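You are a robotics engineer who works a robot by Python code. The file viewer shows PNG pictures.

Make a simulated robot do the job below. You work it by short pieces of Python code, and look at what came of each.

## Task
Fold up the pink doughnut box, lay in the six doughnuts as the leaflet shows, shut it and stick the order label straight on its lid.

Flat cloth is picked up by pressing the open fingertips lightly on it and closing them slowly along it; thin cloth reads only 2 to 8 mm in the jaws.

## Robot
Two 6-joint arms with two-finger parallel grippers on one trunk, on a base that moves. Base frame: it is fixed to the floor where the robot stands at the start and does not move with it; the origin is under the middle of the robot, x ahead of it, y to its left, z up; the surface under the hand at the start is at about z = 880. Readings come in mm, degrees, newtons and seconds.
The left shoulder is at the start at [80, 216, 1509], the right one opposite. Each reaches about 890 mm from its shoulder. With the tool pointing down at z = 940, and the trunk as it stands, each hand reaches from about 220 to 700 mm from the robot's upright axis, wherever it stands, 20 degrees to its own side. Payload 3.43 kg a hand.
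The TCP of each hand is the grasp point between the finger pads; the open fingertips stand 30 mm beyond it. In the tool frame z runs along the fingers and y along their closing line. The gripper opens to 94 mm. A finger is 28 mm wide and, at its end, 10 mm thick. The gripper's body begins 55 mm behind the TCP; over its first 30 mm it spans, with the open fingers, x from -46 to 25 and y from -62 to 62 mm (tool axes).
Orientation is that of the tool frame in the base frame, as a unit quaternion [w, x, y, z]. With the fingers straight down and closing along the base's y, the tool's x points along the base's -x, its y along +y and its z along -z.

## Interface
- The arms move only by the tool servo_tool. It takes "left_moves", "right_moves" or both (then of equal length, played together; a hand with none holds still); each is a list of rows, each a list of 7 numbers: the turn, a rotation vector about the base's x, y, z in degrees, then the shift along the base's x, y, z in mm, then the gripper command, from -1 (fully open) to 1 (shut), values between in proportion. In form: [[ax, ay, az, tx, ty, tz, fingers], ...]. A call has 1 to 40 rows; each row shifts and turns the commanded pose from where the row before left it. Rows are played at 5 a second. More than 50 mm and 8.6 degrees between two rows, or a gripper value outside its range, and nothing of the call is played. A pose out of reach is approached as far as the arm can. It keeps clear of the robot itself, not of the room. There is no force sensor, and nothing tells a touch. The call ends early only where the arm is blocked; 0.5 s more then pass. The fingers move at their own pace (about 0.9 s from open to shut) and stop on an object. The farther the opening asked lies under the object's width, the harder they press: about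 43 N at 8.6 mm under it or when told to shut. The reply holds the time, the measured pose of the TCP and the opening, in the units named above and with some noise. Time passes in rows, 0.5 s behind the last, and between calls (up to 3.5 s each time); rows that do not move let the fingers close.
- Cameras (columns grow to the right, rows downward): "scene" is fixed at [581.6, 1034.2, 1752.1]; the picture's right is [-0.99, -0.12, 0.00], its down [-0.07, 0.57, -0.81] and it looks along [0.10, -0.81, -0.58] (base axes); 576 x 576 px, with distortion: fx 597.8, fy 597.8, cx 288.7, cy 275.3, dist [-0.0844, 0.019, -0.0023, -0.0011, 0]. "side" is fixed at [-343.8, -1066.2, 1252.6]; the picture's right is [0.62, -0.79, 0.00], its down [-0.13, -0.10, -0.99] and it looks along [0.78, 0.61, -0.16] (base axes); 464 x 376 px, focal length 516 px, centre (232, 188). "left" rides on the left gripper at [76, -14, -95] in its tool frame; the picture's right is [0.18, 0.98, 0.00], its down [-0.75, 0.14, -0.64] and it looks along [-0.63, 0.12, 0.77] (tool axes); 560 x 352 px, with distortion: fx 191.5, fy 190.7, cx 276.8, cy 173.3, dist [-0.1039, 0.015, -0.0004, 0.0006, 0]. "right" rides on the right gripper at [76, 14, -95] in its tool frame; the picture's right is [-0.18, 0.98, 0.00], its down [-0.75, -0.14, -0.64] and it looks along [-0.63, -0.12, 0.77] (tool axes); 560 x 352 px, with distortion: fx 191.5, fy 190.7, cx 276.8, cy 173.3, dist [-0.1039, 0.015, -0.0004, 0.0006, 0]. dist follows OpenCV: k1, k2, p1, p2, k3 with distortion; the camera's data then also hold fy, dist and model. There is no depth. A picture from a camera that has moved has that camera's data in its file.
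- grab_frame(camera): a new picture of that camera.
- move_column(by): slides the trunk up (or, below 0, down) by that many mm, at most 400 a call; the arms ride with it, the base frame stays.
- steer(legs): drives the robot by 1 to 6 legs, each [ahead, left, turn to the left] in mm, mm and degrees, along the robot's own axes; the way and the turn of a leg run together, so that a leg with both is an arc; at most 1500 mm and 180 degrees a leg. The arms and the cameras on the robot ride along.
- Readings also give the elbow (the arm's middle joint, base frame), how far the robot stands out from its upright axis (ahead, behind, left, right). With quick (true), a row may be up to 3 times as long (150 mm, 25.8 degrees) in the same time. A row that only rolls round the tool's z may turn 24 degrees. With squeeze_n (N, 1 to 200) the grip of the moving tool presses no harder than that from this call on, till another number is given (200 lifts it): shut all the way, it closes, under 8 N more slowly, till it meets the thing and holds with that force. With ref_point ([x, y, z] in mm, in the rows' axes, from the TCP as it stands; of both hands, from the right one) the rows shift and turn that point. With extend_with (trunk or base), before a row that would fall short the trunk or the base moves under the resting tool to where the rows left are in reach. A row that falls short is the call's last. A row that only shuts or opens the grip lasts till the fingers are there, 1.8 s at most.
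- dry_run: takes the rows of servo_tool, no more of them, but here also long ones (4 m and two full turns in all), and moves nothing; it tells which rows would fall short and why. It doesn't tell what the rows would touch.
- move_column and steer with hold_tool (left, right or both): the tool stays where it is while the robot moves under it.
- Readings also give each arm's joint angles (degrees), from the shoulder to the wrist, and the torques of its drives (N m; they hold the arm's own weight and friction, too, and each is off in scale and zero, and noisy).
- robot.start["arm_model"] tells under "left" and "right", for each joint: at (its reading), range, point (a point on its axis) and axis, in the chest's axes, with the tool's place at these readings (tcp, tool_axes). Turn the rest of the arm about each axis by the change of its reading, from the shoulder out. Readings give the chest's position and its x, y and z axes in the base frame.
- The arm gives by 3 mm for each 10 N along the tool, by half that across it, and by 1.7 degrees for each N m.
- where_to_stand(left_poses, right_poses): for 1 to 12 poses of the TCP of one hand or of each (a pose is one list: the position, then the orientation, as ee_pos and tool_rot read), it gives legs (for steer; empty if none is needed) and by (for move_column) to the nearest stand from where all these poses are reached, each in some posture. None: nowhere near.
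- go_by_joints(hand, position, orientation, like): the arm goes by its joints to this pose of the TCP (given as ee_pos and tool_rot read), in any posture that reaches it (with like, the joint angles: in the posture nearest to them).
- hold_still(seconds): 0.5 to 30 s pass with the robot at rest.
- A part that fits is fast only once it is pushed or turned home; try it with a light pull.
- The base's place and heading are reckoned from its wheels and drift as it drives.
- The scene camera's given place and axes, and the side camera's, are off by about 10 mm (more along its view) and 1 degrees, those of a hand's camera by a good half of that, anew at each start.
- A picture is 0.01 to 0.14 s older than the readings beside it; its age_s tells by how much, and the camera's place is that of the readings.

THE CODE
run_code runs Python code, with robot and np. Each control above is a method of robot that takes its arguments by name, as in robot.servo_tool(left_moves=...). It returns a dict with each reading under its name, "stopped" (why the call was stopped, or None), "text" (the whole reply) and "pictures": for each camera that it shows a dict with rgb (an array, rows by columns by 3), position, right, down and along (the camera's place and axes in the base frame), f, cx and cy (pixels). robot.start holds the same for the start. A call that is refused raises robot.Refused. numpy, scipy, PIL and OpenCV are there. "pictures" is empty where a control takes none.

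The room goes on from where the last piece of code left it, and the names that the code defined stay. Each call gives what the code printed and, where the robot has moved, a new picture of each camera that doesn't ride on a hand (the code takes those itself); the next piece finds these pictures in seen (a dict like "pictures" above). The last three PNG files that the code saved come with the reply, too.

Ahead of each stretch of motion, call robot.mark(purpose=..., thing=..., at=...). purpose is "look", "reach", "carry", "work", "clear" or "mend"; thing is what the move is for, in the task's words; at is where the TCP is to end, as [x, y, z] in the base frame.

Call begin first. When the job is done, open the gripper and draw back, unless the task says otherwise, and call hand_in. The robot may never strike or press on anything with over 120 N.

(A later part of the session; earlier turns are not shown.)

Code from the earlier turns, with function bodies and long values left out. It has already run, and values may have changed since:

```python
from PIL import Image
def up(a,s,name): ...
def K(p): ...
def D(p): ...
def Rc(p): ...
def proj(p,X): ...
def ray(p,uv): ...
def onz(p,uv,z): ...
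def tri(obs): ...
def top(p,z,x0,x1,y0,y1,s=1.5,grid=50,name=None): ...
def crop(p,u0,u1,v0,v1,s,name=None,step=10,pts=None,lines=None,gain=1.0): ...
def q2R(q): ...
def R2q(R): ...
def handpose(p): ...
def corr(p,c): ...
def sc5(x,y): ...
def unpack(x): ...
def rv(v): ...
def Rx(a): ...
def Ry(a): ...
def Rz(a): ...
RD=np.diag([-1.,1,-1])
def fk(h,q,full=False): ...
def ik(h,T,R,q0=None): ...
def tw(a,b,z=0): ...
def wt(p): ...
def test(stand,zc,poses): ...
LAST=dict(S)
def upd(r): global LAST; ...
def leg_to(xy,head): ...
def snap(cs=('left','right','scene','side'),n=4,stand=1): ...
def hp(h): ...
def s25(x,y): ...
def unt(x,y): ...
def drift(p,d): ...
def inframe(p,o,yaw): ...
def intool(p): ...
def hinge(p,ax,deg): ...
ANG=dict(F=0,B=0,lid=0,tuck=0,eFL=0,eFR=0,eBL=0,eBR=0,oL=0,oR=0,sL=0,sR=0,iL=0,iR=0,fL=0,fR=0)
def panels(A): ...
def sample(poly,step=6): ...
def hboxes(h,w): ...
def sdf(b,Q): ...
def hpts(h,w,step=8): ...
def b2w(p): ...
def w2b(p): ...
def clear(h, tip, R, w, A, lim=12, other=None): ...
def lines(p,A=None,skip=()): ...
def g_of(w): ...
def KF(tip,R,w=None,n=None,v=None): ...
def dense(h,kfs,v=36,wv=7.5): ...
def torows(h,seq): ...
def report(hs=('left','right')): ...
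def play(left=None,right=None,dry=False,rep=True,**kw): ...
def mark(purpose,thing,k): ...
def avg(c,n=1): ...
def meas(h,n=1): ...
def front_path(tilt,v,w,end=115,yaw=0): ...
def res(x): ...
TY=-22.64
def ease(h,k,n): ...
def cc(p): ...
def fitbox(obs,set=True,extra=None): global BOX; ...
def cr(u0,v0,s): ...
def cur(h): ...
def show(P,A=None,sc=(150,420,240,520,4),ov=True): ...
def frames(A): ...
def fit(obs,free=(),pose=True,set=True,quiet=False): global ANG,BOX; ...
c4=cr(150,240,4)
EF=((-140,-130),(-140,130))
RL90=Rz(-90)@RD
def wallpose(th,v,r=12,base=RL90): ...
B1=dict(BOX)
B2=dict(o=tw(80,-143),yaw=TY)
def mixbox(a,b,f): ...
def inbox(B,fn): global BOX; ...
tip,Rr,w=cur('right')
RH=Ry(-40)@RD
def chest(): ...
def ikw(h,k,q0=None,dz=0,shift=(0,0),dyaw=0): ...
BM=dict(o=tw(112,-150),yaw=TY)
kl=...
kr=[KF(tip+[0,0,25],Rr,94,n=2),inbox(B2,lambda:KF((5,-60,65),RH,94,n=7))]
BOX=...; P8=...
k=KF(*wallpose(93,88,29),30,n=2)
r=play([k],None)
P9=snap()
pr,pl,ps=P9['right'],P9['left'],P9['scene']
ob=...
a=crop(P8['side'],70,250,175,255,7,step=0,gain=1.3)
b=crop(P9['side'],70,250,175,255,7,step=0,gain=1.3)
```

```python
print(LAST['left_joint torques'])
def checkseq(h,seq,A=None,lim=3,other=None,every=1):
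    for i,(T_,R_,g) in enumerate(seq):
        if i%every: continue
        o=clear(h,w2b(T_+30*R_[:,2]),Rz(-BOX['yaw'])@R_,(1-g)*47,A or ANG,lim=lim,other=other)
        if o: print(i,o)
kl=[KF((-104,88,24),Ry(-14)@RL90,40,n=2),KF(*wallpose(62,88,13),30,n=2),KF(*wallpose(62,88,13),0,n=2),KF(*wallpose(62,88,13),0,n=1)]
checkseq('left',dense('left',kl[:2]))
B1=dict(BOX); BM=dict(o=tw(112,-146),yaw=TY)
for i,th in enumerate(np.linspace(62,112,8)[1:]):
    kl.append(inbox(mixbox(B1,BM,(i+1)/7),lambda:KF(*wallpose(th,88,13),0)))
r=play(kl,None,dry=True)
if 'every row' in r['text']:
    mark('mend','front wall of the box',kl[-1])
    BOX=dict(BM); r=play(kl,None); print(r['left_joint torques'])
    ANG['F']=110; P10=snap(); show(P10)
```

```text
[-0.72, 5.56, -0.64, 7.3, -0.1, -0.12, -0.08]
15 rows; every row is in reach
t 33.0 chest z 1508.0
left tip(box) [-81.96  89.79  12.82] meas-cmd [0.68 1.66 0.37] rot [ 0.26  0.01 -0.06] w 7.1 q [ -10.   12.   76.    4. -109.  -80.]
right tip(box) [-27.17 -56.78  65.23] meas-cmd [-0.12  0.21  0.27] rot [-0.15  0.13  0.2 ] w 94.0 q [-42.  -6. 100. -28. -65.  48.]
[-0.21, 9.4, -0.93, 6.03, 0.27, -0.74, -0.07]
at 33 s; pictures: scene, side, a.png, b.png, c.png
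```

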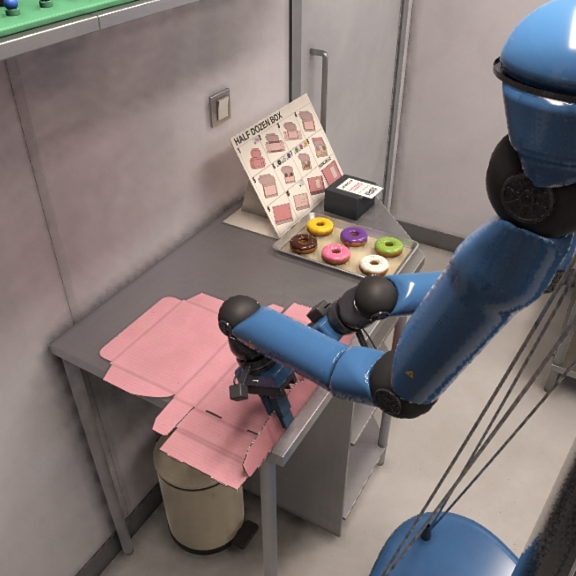

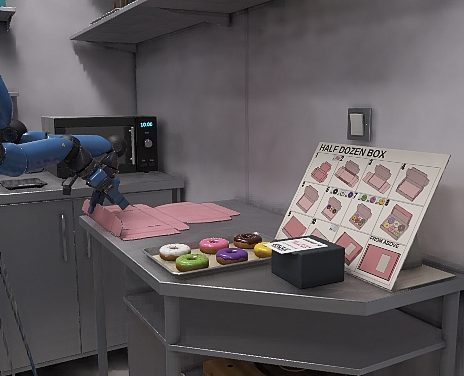

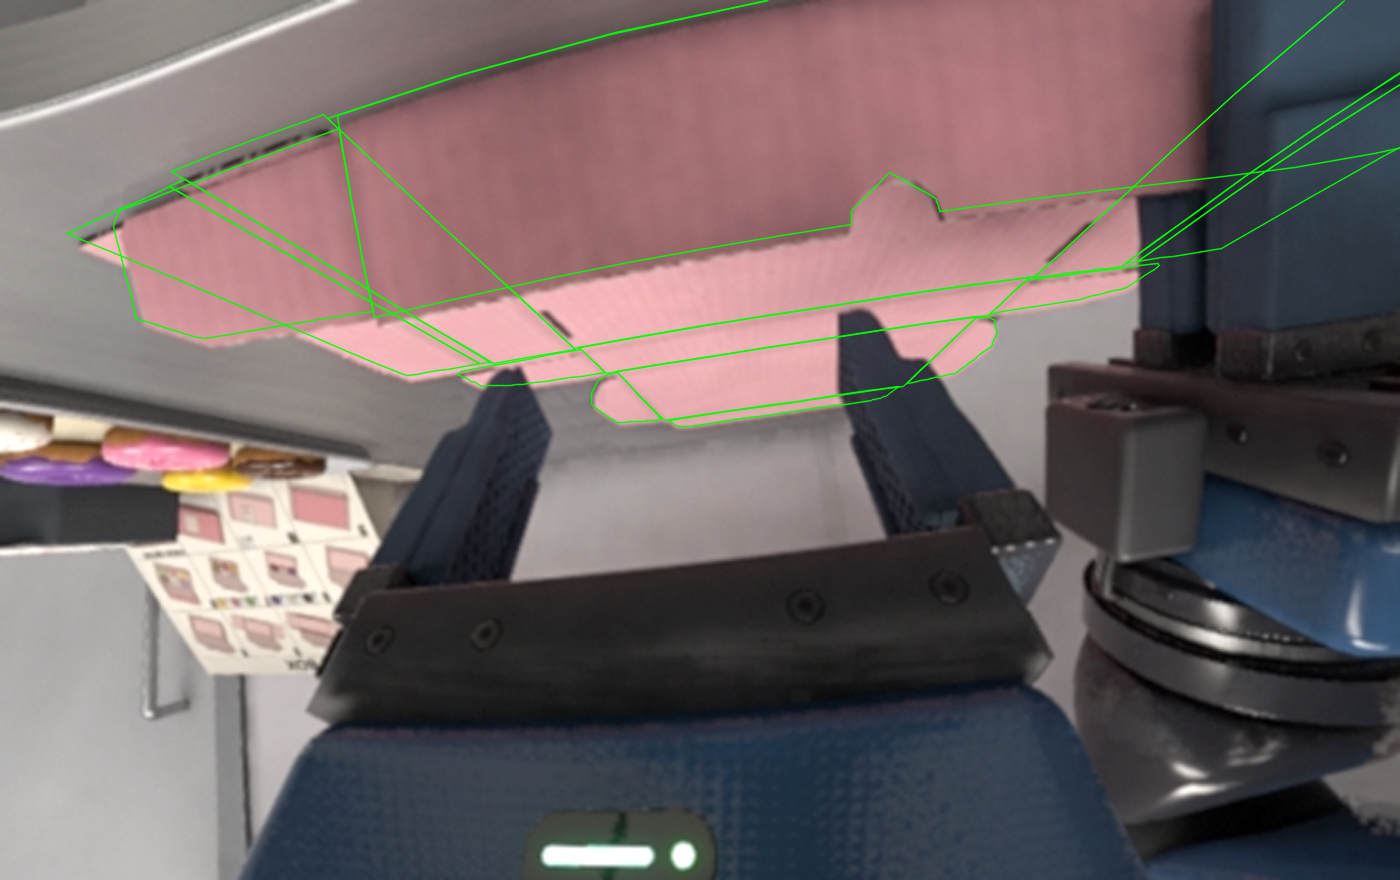

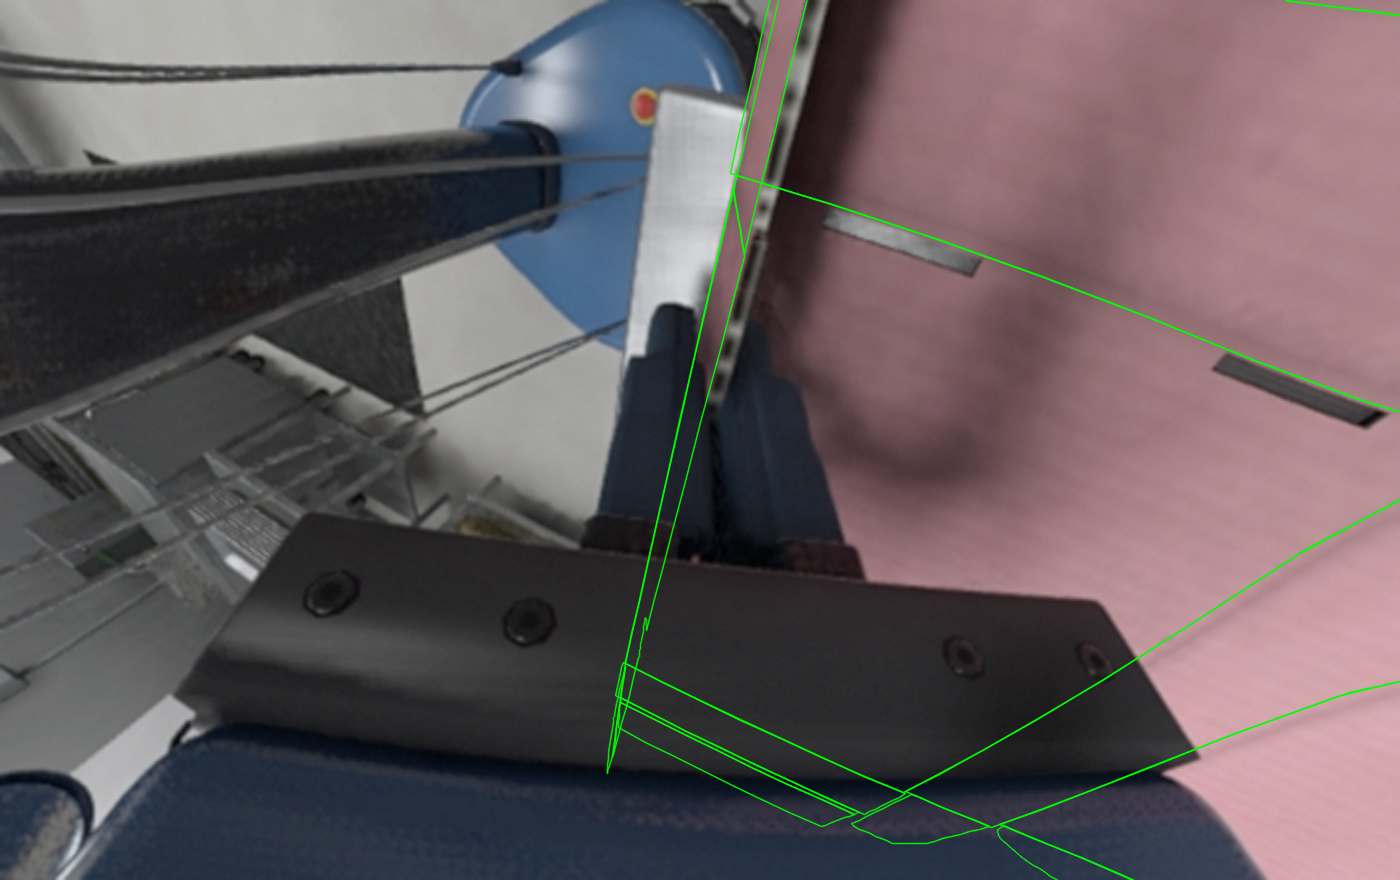

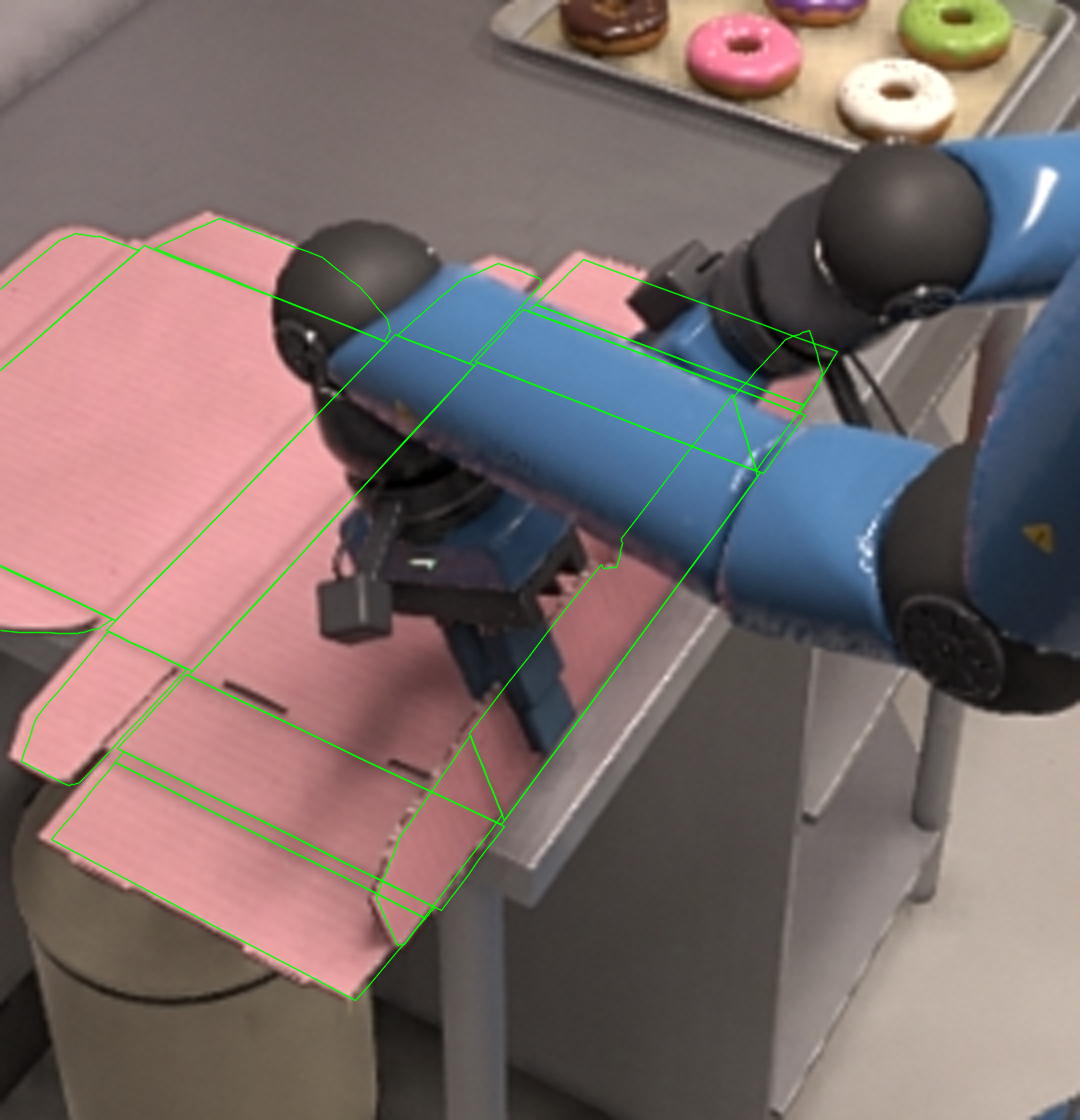

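```python
pr,pl,ps=P10['right'],P10['left'],P10['scene']
ob=[(pl,'base',n,s25(*uv)) for n,uv in {'sLFf':(829,217),'sLFb':(977,266),'sLBf':(1221,361),'sLBb':(1376,419)}.items()]
ob+=[(pr,'base',n,s25(*uv)) for n,uv in {'sRBf':(544,312),'sRBb':(570,336),'sLBf':(1090,224),'sLBb':(1048,261)}.items()]
ob+=[(ps,'base',n,c4(*uv)) for n,uv in {'sLBb':(224,682),'sLBf':(287,711),'sLFb':(389,761),'iLB':(38,836),'iLF':(353,1003),'bBL':(177,669)}.items()]
ob+=[(pl,'F',EF,s25(797,75)),(pl,'F',EF,s25(730,355)),(pr,'F',EF,s25(600,277)),(pr,'F',EF,s25(1100,199)),(ps,'F',EF,c4(470,722)),(ps,'F',EF,c4(575,585))]
fit(ob,['F']); report()
a=crop(P10['left'],225,345,100,235,6,step=0,gain=2.2); b=crop(P8['left'],225,345,100,235,6,step=0,gain=2.2); Image.fromarray(np.hstack([a,b])).save('a.png')
crop(P10['side'],70,250,165,255,7,'b.png',step=0,gain=1.3,lines=lines(P10['side']))
```

```text
box table frame [ 116.27 -144.09] 0.36 {'F': 107.9} sd [0.5 0.5 0.3 0.8]
  res [ 2.2  1.6  1.8  1.6 -0.5 -0.  -0.7 -0.1  1.  -1.9  1.7 -0.7  0.5 -1.8  0.5 -0.8  0.2  1.4 -0.2  1.4  0.   1.   1.2  1.1 -1.2 -0.9  0.2  0.8 -1.5  1.1  0.1
  0.3  0.4  0.5]
left tip(box) [-85.67  88.42  12.82] meas-cmd [0.69 1.65 0.37] rot [ 0.26  0.01 -0.06] w 7.1 q [ -10.   12.   76.    4. -109.  -80.]
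right tip(box) [-31.8  -58.49  65.23] meas-cmd [-0.12  0.21  0.27] rot [-0.15  0.13  0.2 ] w 94.0 q [-42.  -6. 100. -28. -65.  48.]
at 33 s; pictures: a.png, b.png
```

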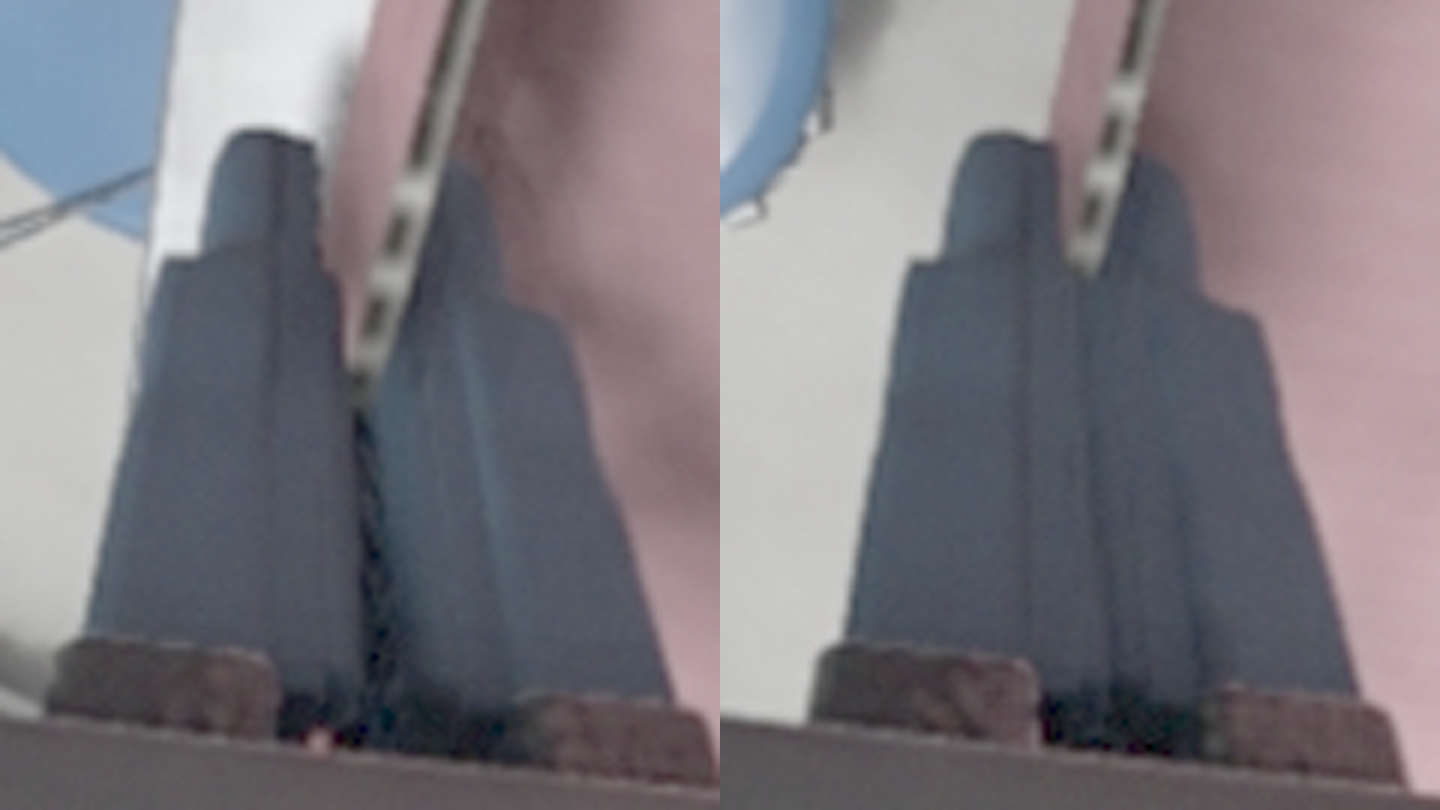

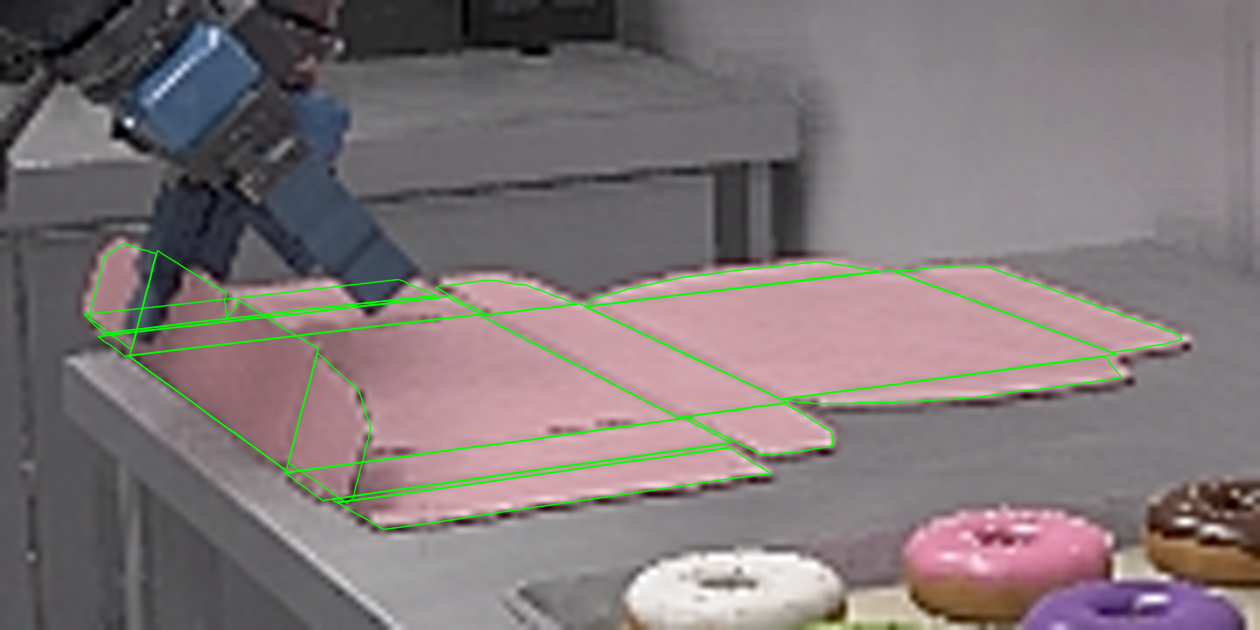

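```python
def up1(pr_,dz): return pr_[0]+[0,0,dz],pr_[1]
kl=[inbox(BM,lambda:KF(*up1(wallpose(th,88,13),dz),0)) for th,dz in ((119,0),(125,.5),(130,1))]
r=play(kl,None,dry=True)
mark('work','front wall of the box',kl[-1])
r=play(kl,None); print(r['left_joint torques'])
for i in range(2):
    r=upd(robot.hold_still(seconds=2)); print(r['t'],r['left_gripper_width'],r['left_joint torques'])
P11=snap(); show(P11,dict(ANG,F=126))
```

```text
3 rows; every row is in reach
t 34.0 chest z 1507.9
left tip(box) [-82.57  87.08  12.15] meas-cmd [0.3  0.31 0.8 ] rot [ 0.22 -0.01 -0.19] w 7.1 q [  -9.   28.   44.    6. -112.  -81.]
right tip(box) [-31.56 -58.6   64.97] meas-cmd [0.13 0.1  0.02] rot [-0.15  0.15  0.2 ] w 94.0 q [-42.  -6. 100. -28. -65.  48.]
[-0.43, 12.13, -0.79, 5.65, 0.0, -0.85, -0.14]
36.0 7.1 [-0.38, 12.25, -0.76, 5.31, 0.11, -0.83, -0.15]
38.0 7.1 [-0.49, 12.29, -0.83, 5.56, 0.09, -0.87, -0.11]
at 38 s; pictures: scene, side, a.png, b.png, c.png
```

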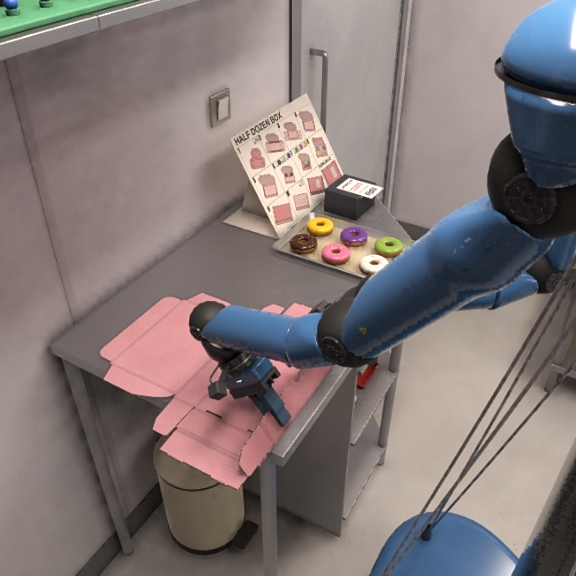

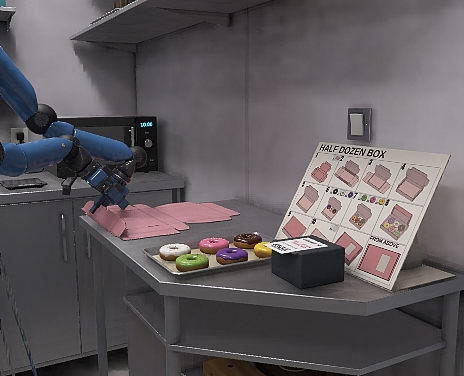

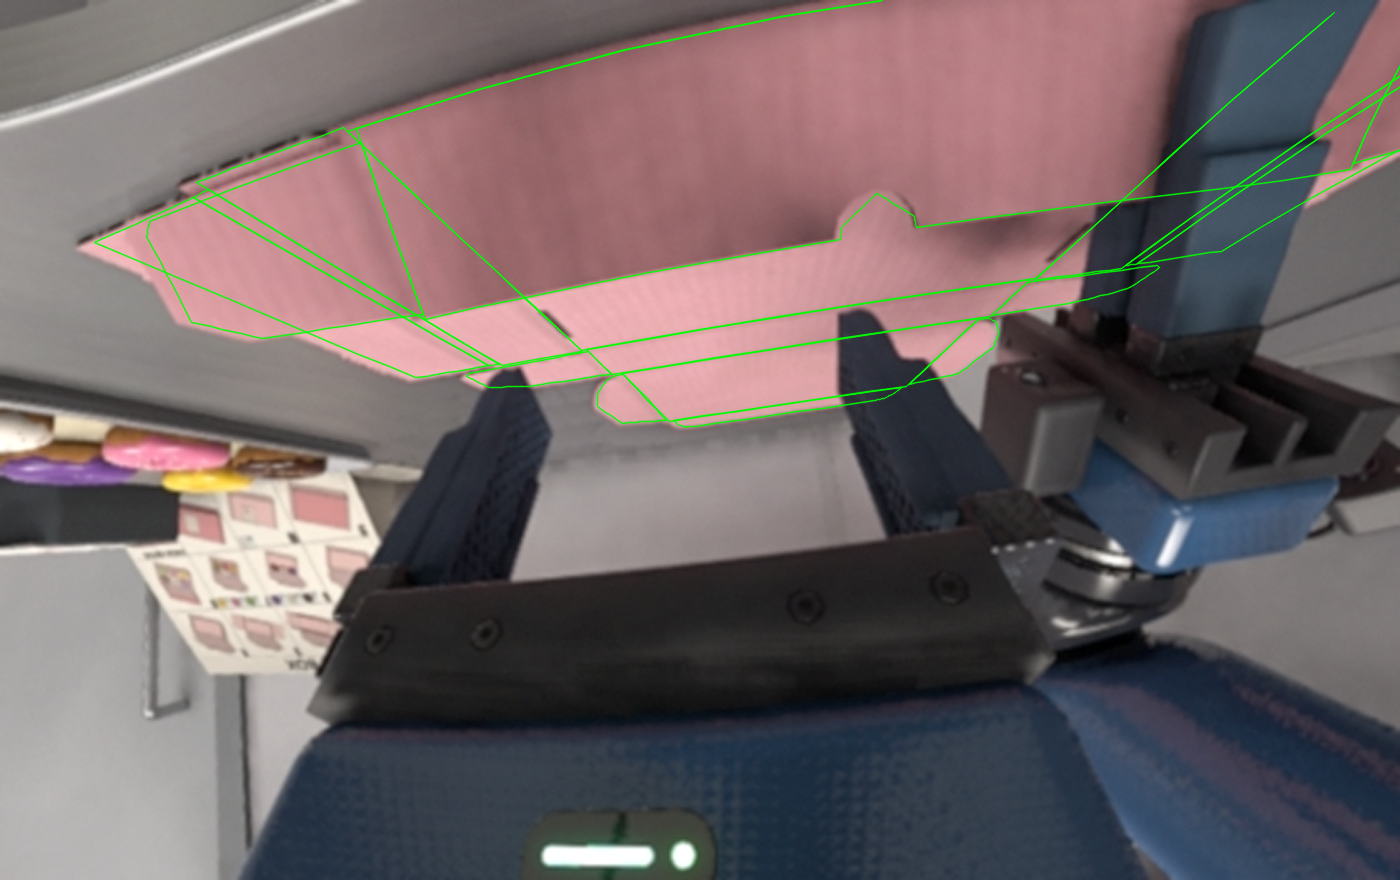

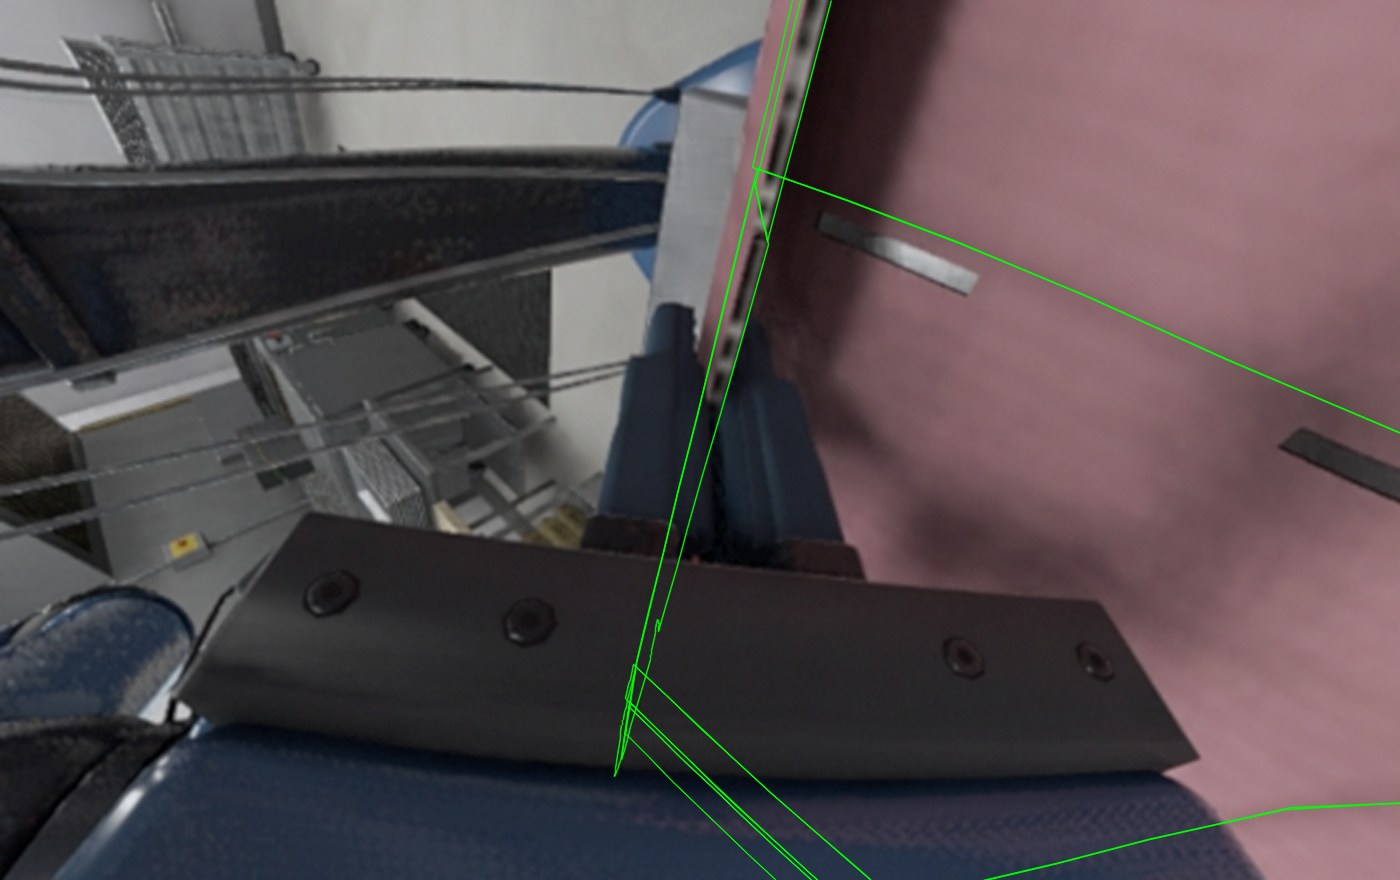

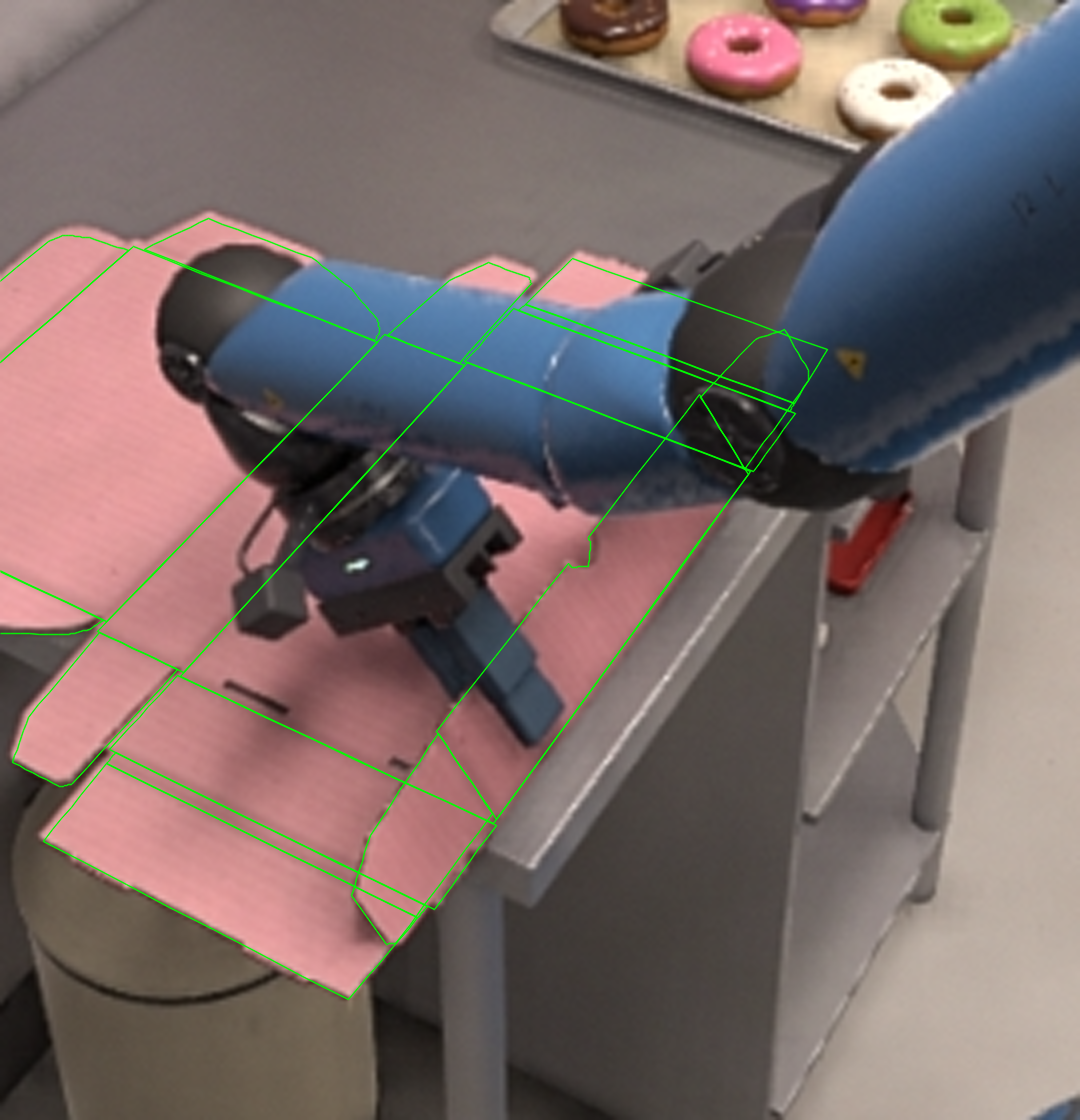

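```python
BM2=dict(BOX); B2=dict(o=tw(84,-143),yaw=TY)
kl=[inbox(mixbox(BM,B2,f),lambda:KF(*wallpose(th,88,13),0)) for th,f in ((123,0),(116,.1),(109,.35),(102,.65),(96,.9),(92,1))]
kl+=[inbox(B2,lambda:KF(*wallpose(92,88,13),0,n=1)),inbox(B2,lambda:KF(*wallpose(92,88,14),44,n=3))]
mark('clear','front wall of the box',kl[-1])
BOX=dict(o=tw(87,-141),yaw=TY); r=play(kl,None); print(r['left_joint torques'])
ANG['F']=90; P12=snap(); show(P12)
```

```text
t 41.0 chest z 1508.0
left tip(box) [-90.19  87.21  14.13] meas-cmd [-0.22  1.11 -0.26] rot [ 0.2  -0.07  0.04] w 44.0 q [-13.  -6. 100.   0. -96. -77.]
right tip(box) [ -2.26 -61.82  65.22] meas-cmd [-0.21  0.17  0.26] rot [-0.15  0.13  0.2 ] w 94.0 q [-42.  -6. 100. -28. -65.  48.]
[-0.77, 5.57, -0.9, 7.62, -0.09, -0.11, -0.04]
at 41 s; pictures: scene, side, a.png, b.png, c.png
```

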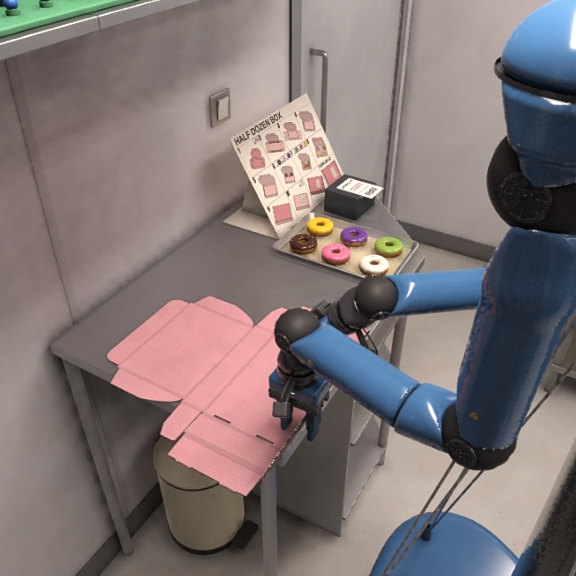

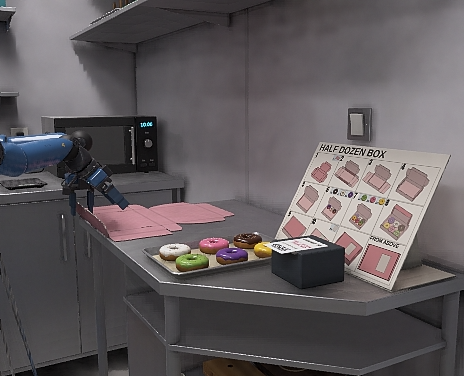

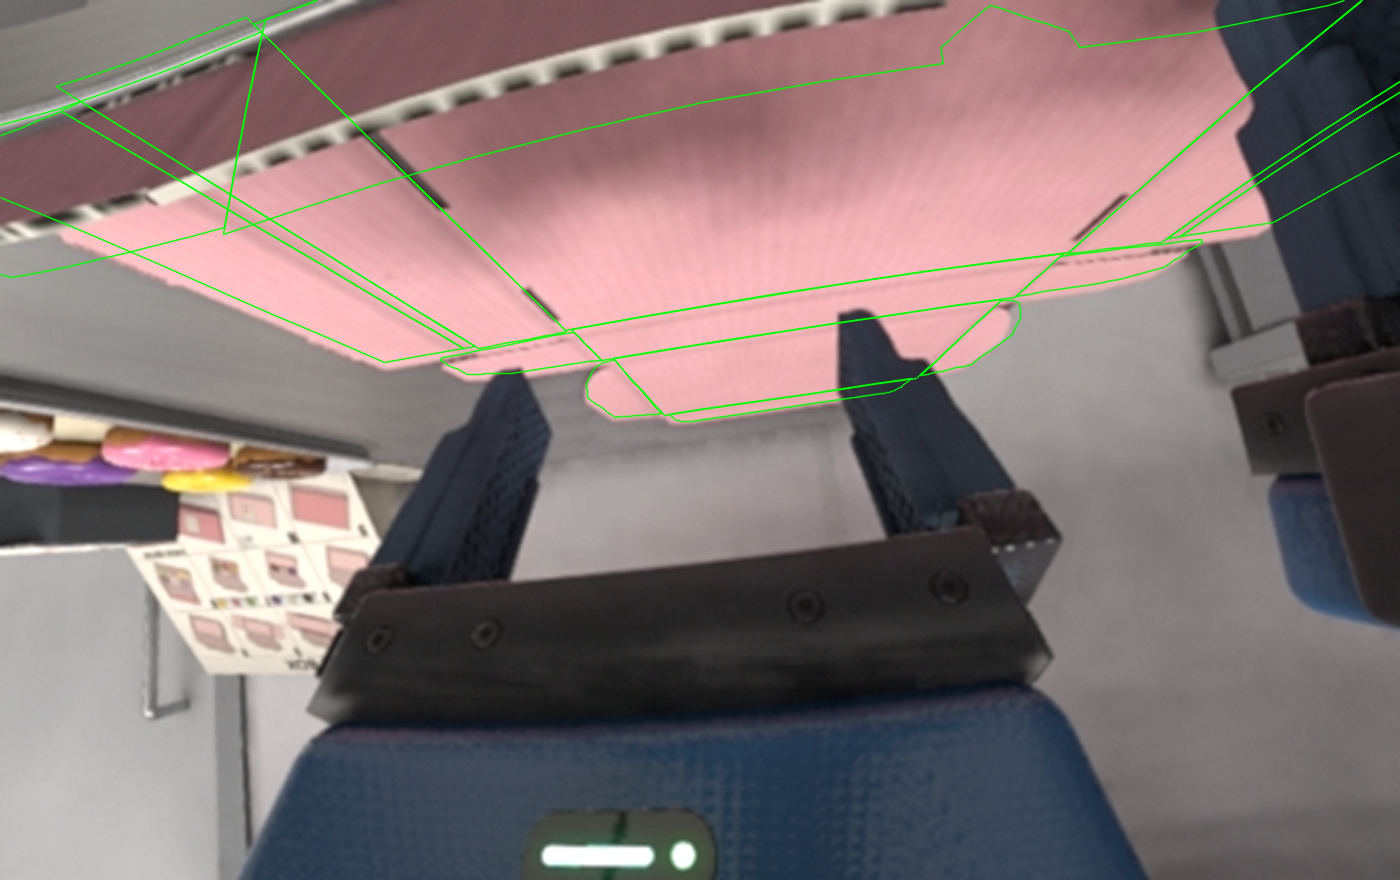

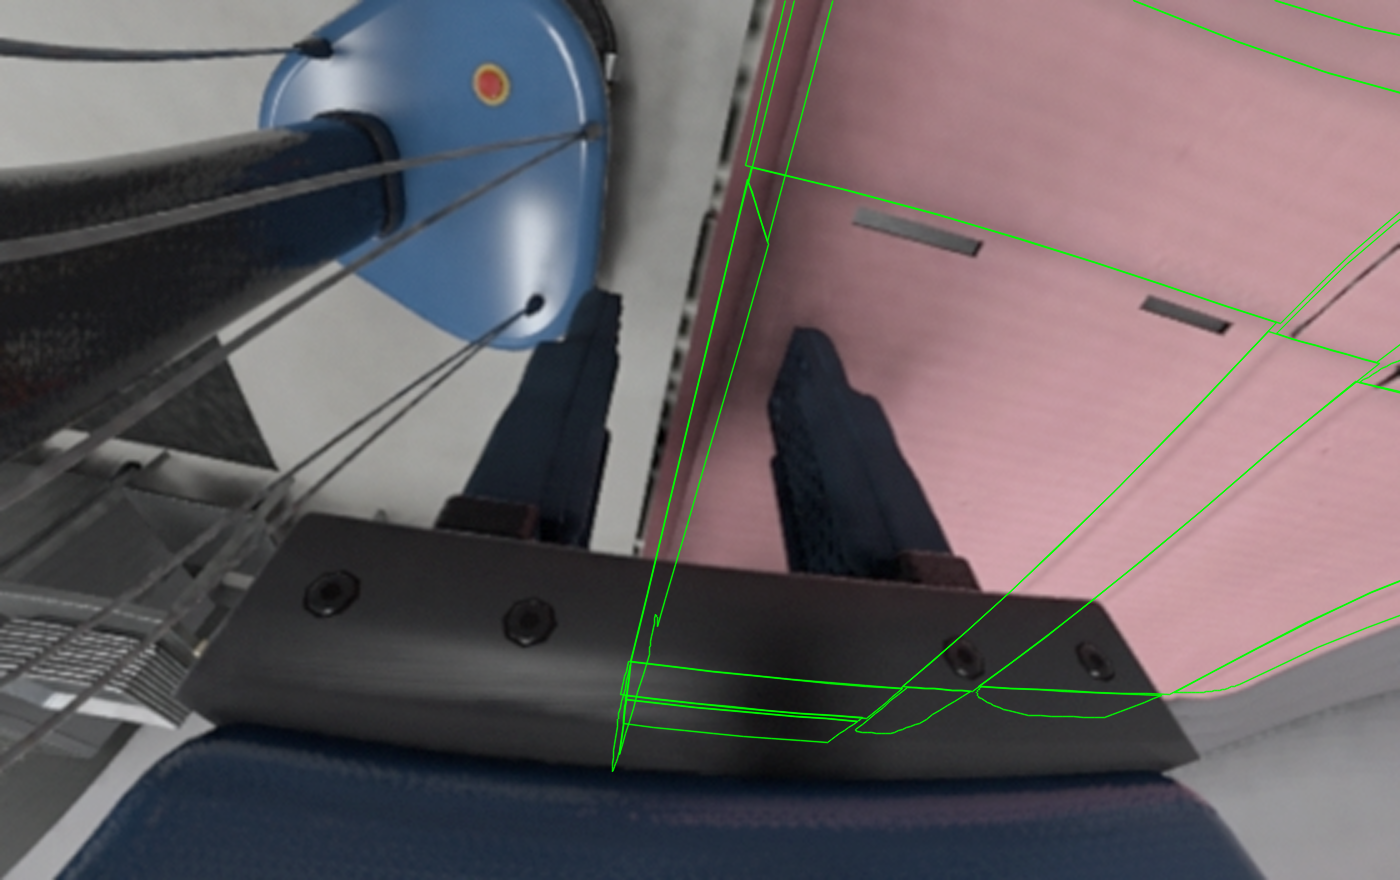

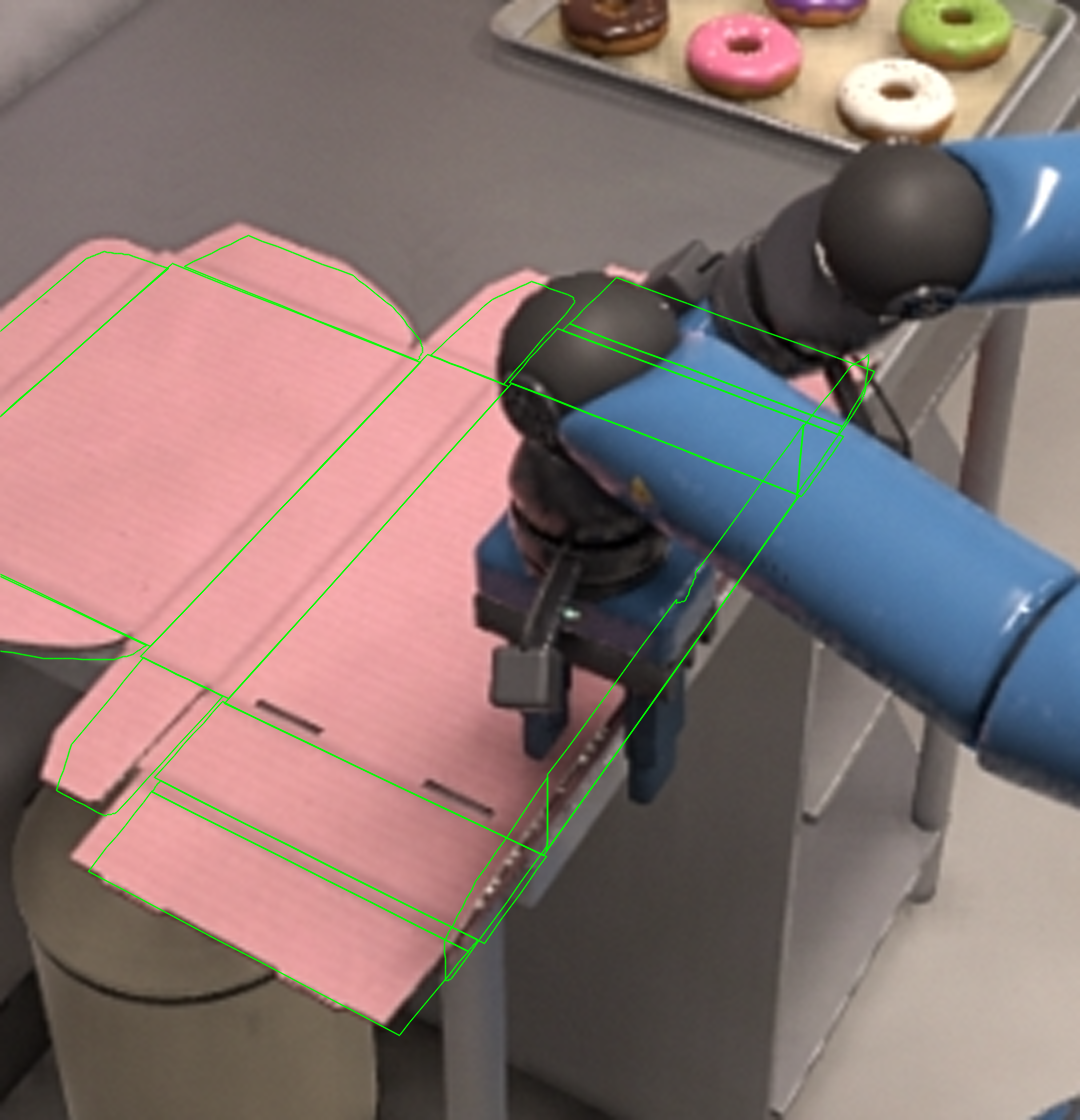

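```python
pr,pl,ps=P12['right'],P12['left'],P12['scene']
ob=[(pl,'base',n,s25(*uv)) for n,uv in {'sLFf':(855,215),'sLFb':(979,249),'sLBf':(1144,302),'sLBb':(1228,328)}.items()]
ob+=[(pr,'base',n,s25(*uv)) for n,uv in {'sRFb':(444,208),'sRBf':(526,289),'sRBb':(556,320),'sLBf':(1126,196),'sLBb':(1075,239)}.items()]
ob+=[(ps,'base',n,c4(*uv)) for n,uv in {'sLBb':(256,702),'sLBf':(322,732),'sLFb':(425,782),'sLFf':(493,813),'iLB':(70,857),'iLF':(383,1024),'bBL':(208,689)}.items()]
ob+=[(pl,'F',EF,s25(738,100)),(pl,'F',EF,s25(680,350)),(pr,'F',EF,s25(420,112)),(pr,'F',EF,s25(780,22)),(ps,'F',EF,c4(600,742)),(ps,'F',EF,c4(560,795))]
ANG['F']=72; fit(ob,['F']); report()
```

```text
box table frame [  95.18 -142.6 ] 0.27 {'F': 71.6} sd [0.5 0.4 0.2 0.6]
  res [ 1.2  3.   0.3  2.1 -0.3  0.2 -0.4  0.3  2.7 -0.2  1.4 -1.   2.2 -0.6 -0.2 -2.2  0.2 -0.9  0.7  1.2 -0.2  1.   0.1  0.8 -0.2  0.9  1.8  1.3  1.1 -0.   0.8
  0.5 -0.2 -2.2  0.8  0.8 -0.6 -0.2]
left tip(box) [-97.95  89.27  14.13] meas-cmd [-0.21  1.11 -0.26] rot [ 0.2  -0.07  0.04] w 44.0 q [-13.  -6. 100.   0. -96. -77.]
right tip(box) [-10.73 -60.17  65.22] meas-cmd [-0.21  0.17  0.26] rot [-0.14  0.13  0.2 ] w 94.0 q [-42.  -6. 100. -28. -65.  48.]
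at 41 s; pictures: none, as the robot has not moved
```

```python
RH=Ry(-25)@RD
kr=[KF((8,-50,16),RH,94,v=20),KF((10,-50,-4.5),RH,94,v=10),KF((10,-50,-4.5),RH,94,n=1)]
def fpush(th,v=72,w=66,r=42.5):
    t=np.radians(th)
    C=np.array([-87.5-52.5*np.cos(t)-1.5,v,52.5*np.sin(t)-10]) if th<90 else np.array([-87.5-r*np.cos(t)-1.5*np.sin(t),v,.4+r*np.sin(t)-1.5*np.cos(t)])
    return C+[w/2,0,0]
kl0=[KF(fpush(66),RL90,66,n=6)]
kl1=[KF(fpush(th),RL90,66) for th in (74,85,98,111,124,136,147,156,161)]
print(clear('left',fpush(161),RL90,66,dict(ANG,F=158),other=('right',np.array([10,-50,7.4]),RH,94)),clear('left',fpush(66),RL90,66,ANG,other=('right',np.array([10,-50,7.4]),RH,94)))
for f in (72,100,120,158): print(clear('right',np.array([10,-50,7.4]),RH,94,dict(ANG,F=f),lim=15))
n=len(dense('right',kr)); kl0[0]['n']=n
r=play(kl0+kl1,kr,dry=True)
```

```text
[('F', 'tip-', -0.1), ('hand', 'plug', 16.0)] [('F', 'tip-', 6.3), ('hand', 'plug', 16.0)]
[('base', 'tip+', 6.7), ('base', 'tip-', 1.2), ('table', '', 1.5)]
[('base', 'tip+', 6.7), ('base', 'tip-', 1.2), ('table', '', 1.5)]
[('base', 'tip+', 6.7), ('base', 'tip-', 1.2), ('table', '', 1.5)]
[('base', 'tip+', 6.7), ('base', 'tip-', 1.2), ('table', '', 1.5)]
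16 rows; every row is in reach
at 41 s; pictures: scene, side
```

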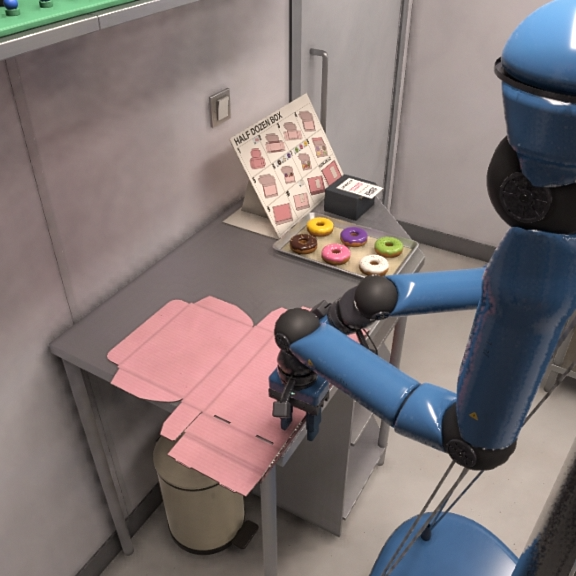

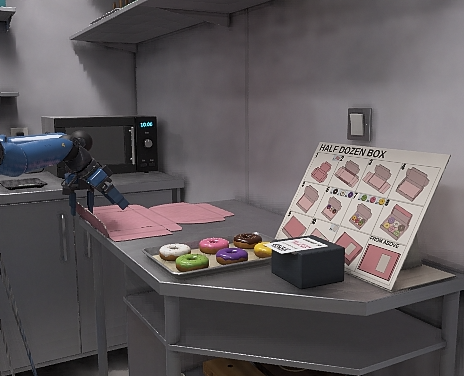

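```python
kl0=[KF(fpush(66,76),RL90,66,n=n)]
kl1=[KF(fpush(th,76),RL90,66) for th in (74,85,98,111,124,136,147,156,161)]
mark('work','front wall of the box',kl1[-1])
r=play(kl0+kl1+[dict(kl1[-1],n=3)],kr); print(r['left_joint torques'],r['right_joint torques'])
P13=snap(); show(P13,dict(ANG,F=158))
```

```text
t 44.9 chest z 1508.4
left tip(box) [-19.96  76.6   23.44] meas-cmd [-4.37  0.62  7.77] rot [-0.04  1.51 -0.11] w 67.1 q [-12.   7.  87.   0. -96. -78.]
right tip(box) [  9.1  -49.73   7.23] meas-cmd [-1.24  0.3  11.57] rot [ 0.   -0.7  -0.14] w 93.8 q [-36.   4.  83. -16. -67.  39.]
[0.64, 7.54, -0.75, 3.69, -1.05, 2.73, 0.1] [-1.57, 2.16, -0.31, -0.16, 0.94, -1.27, 0.03]
at 46 s; pictures: scene, side, a.png, b.png, c.png
```

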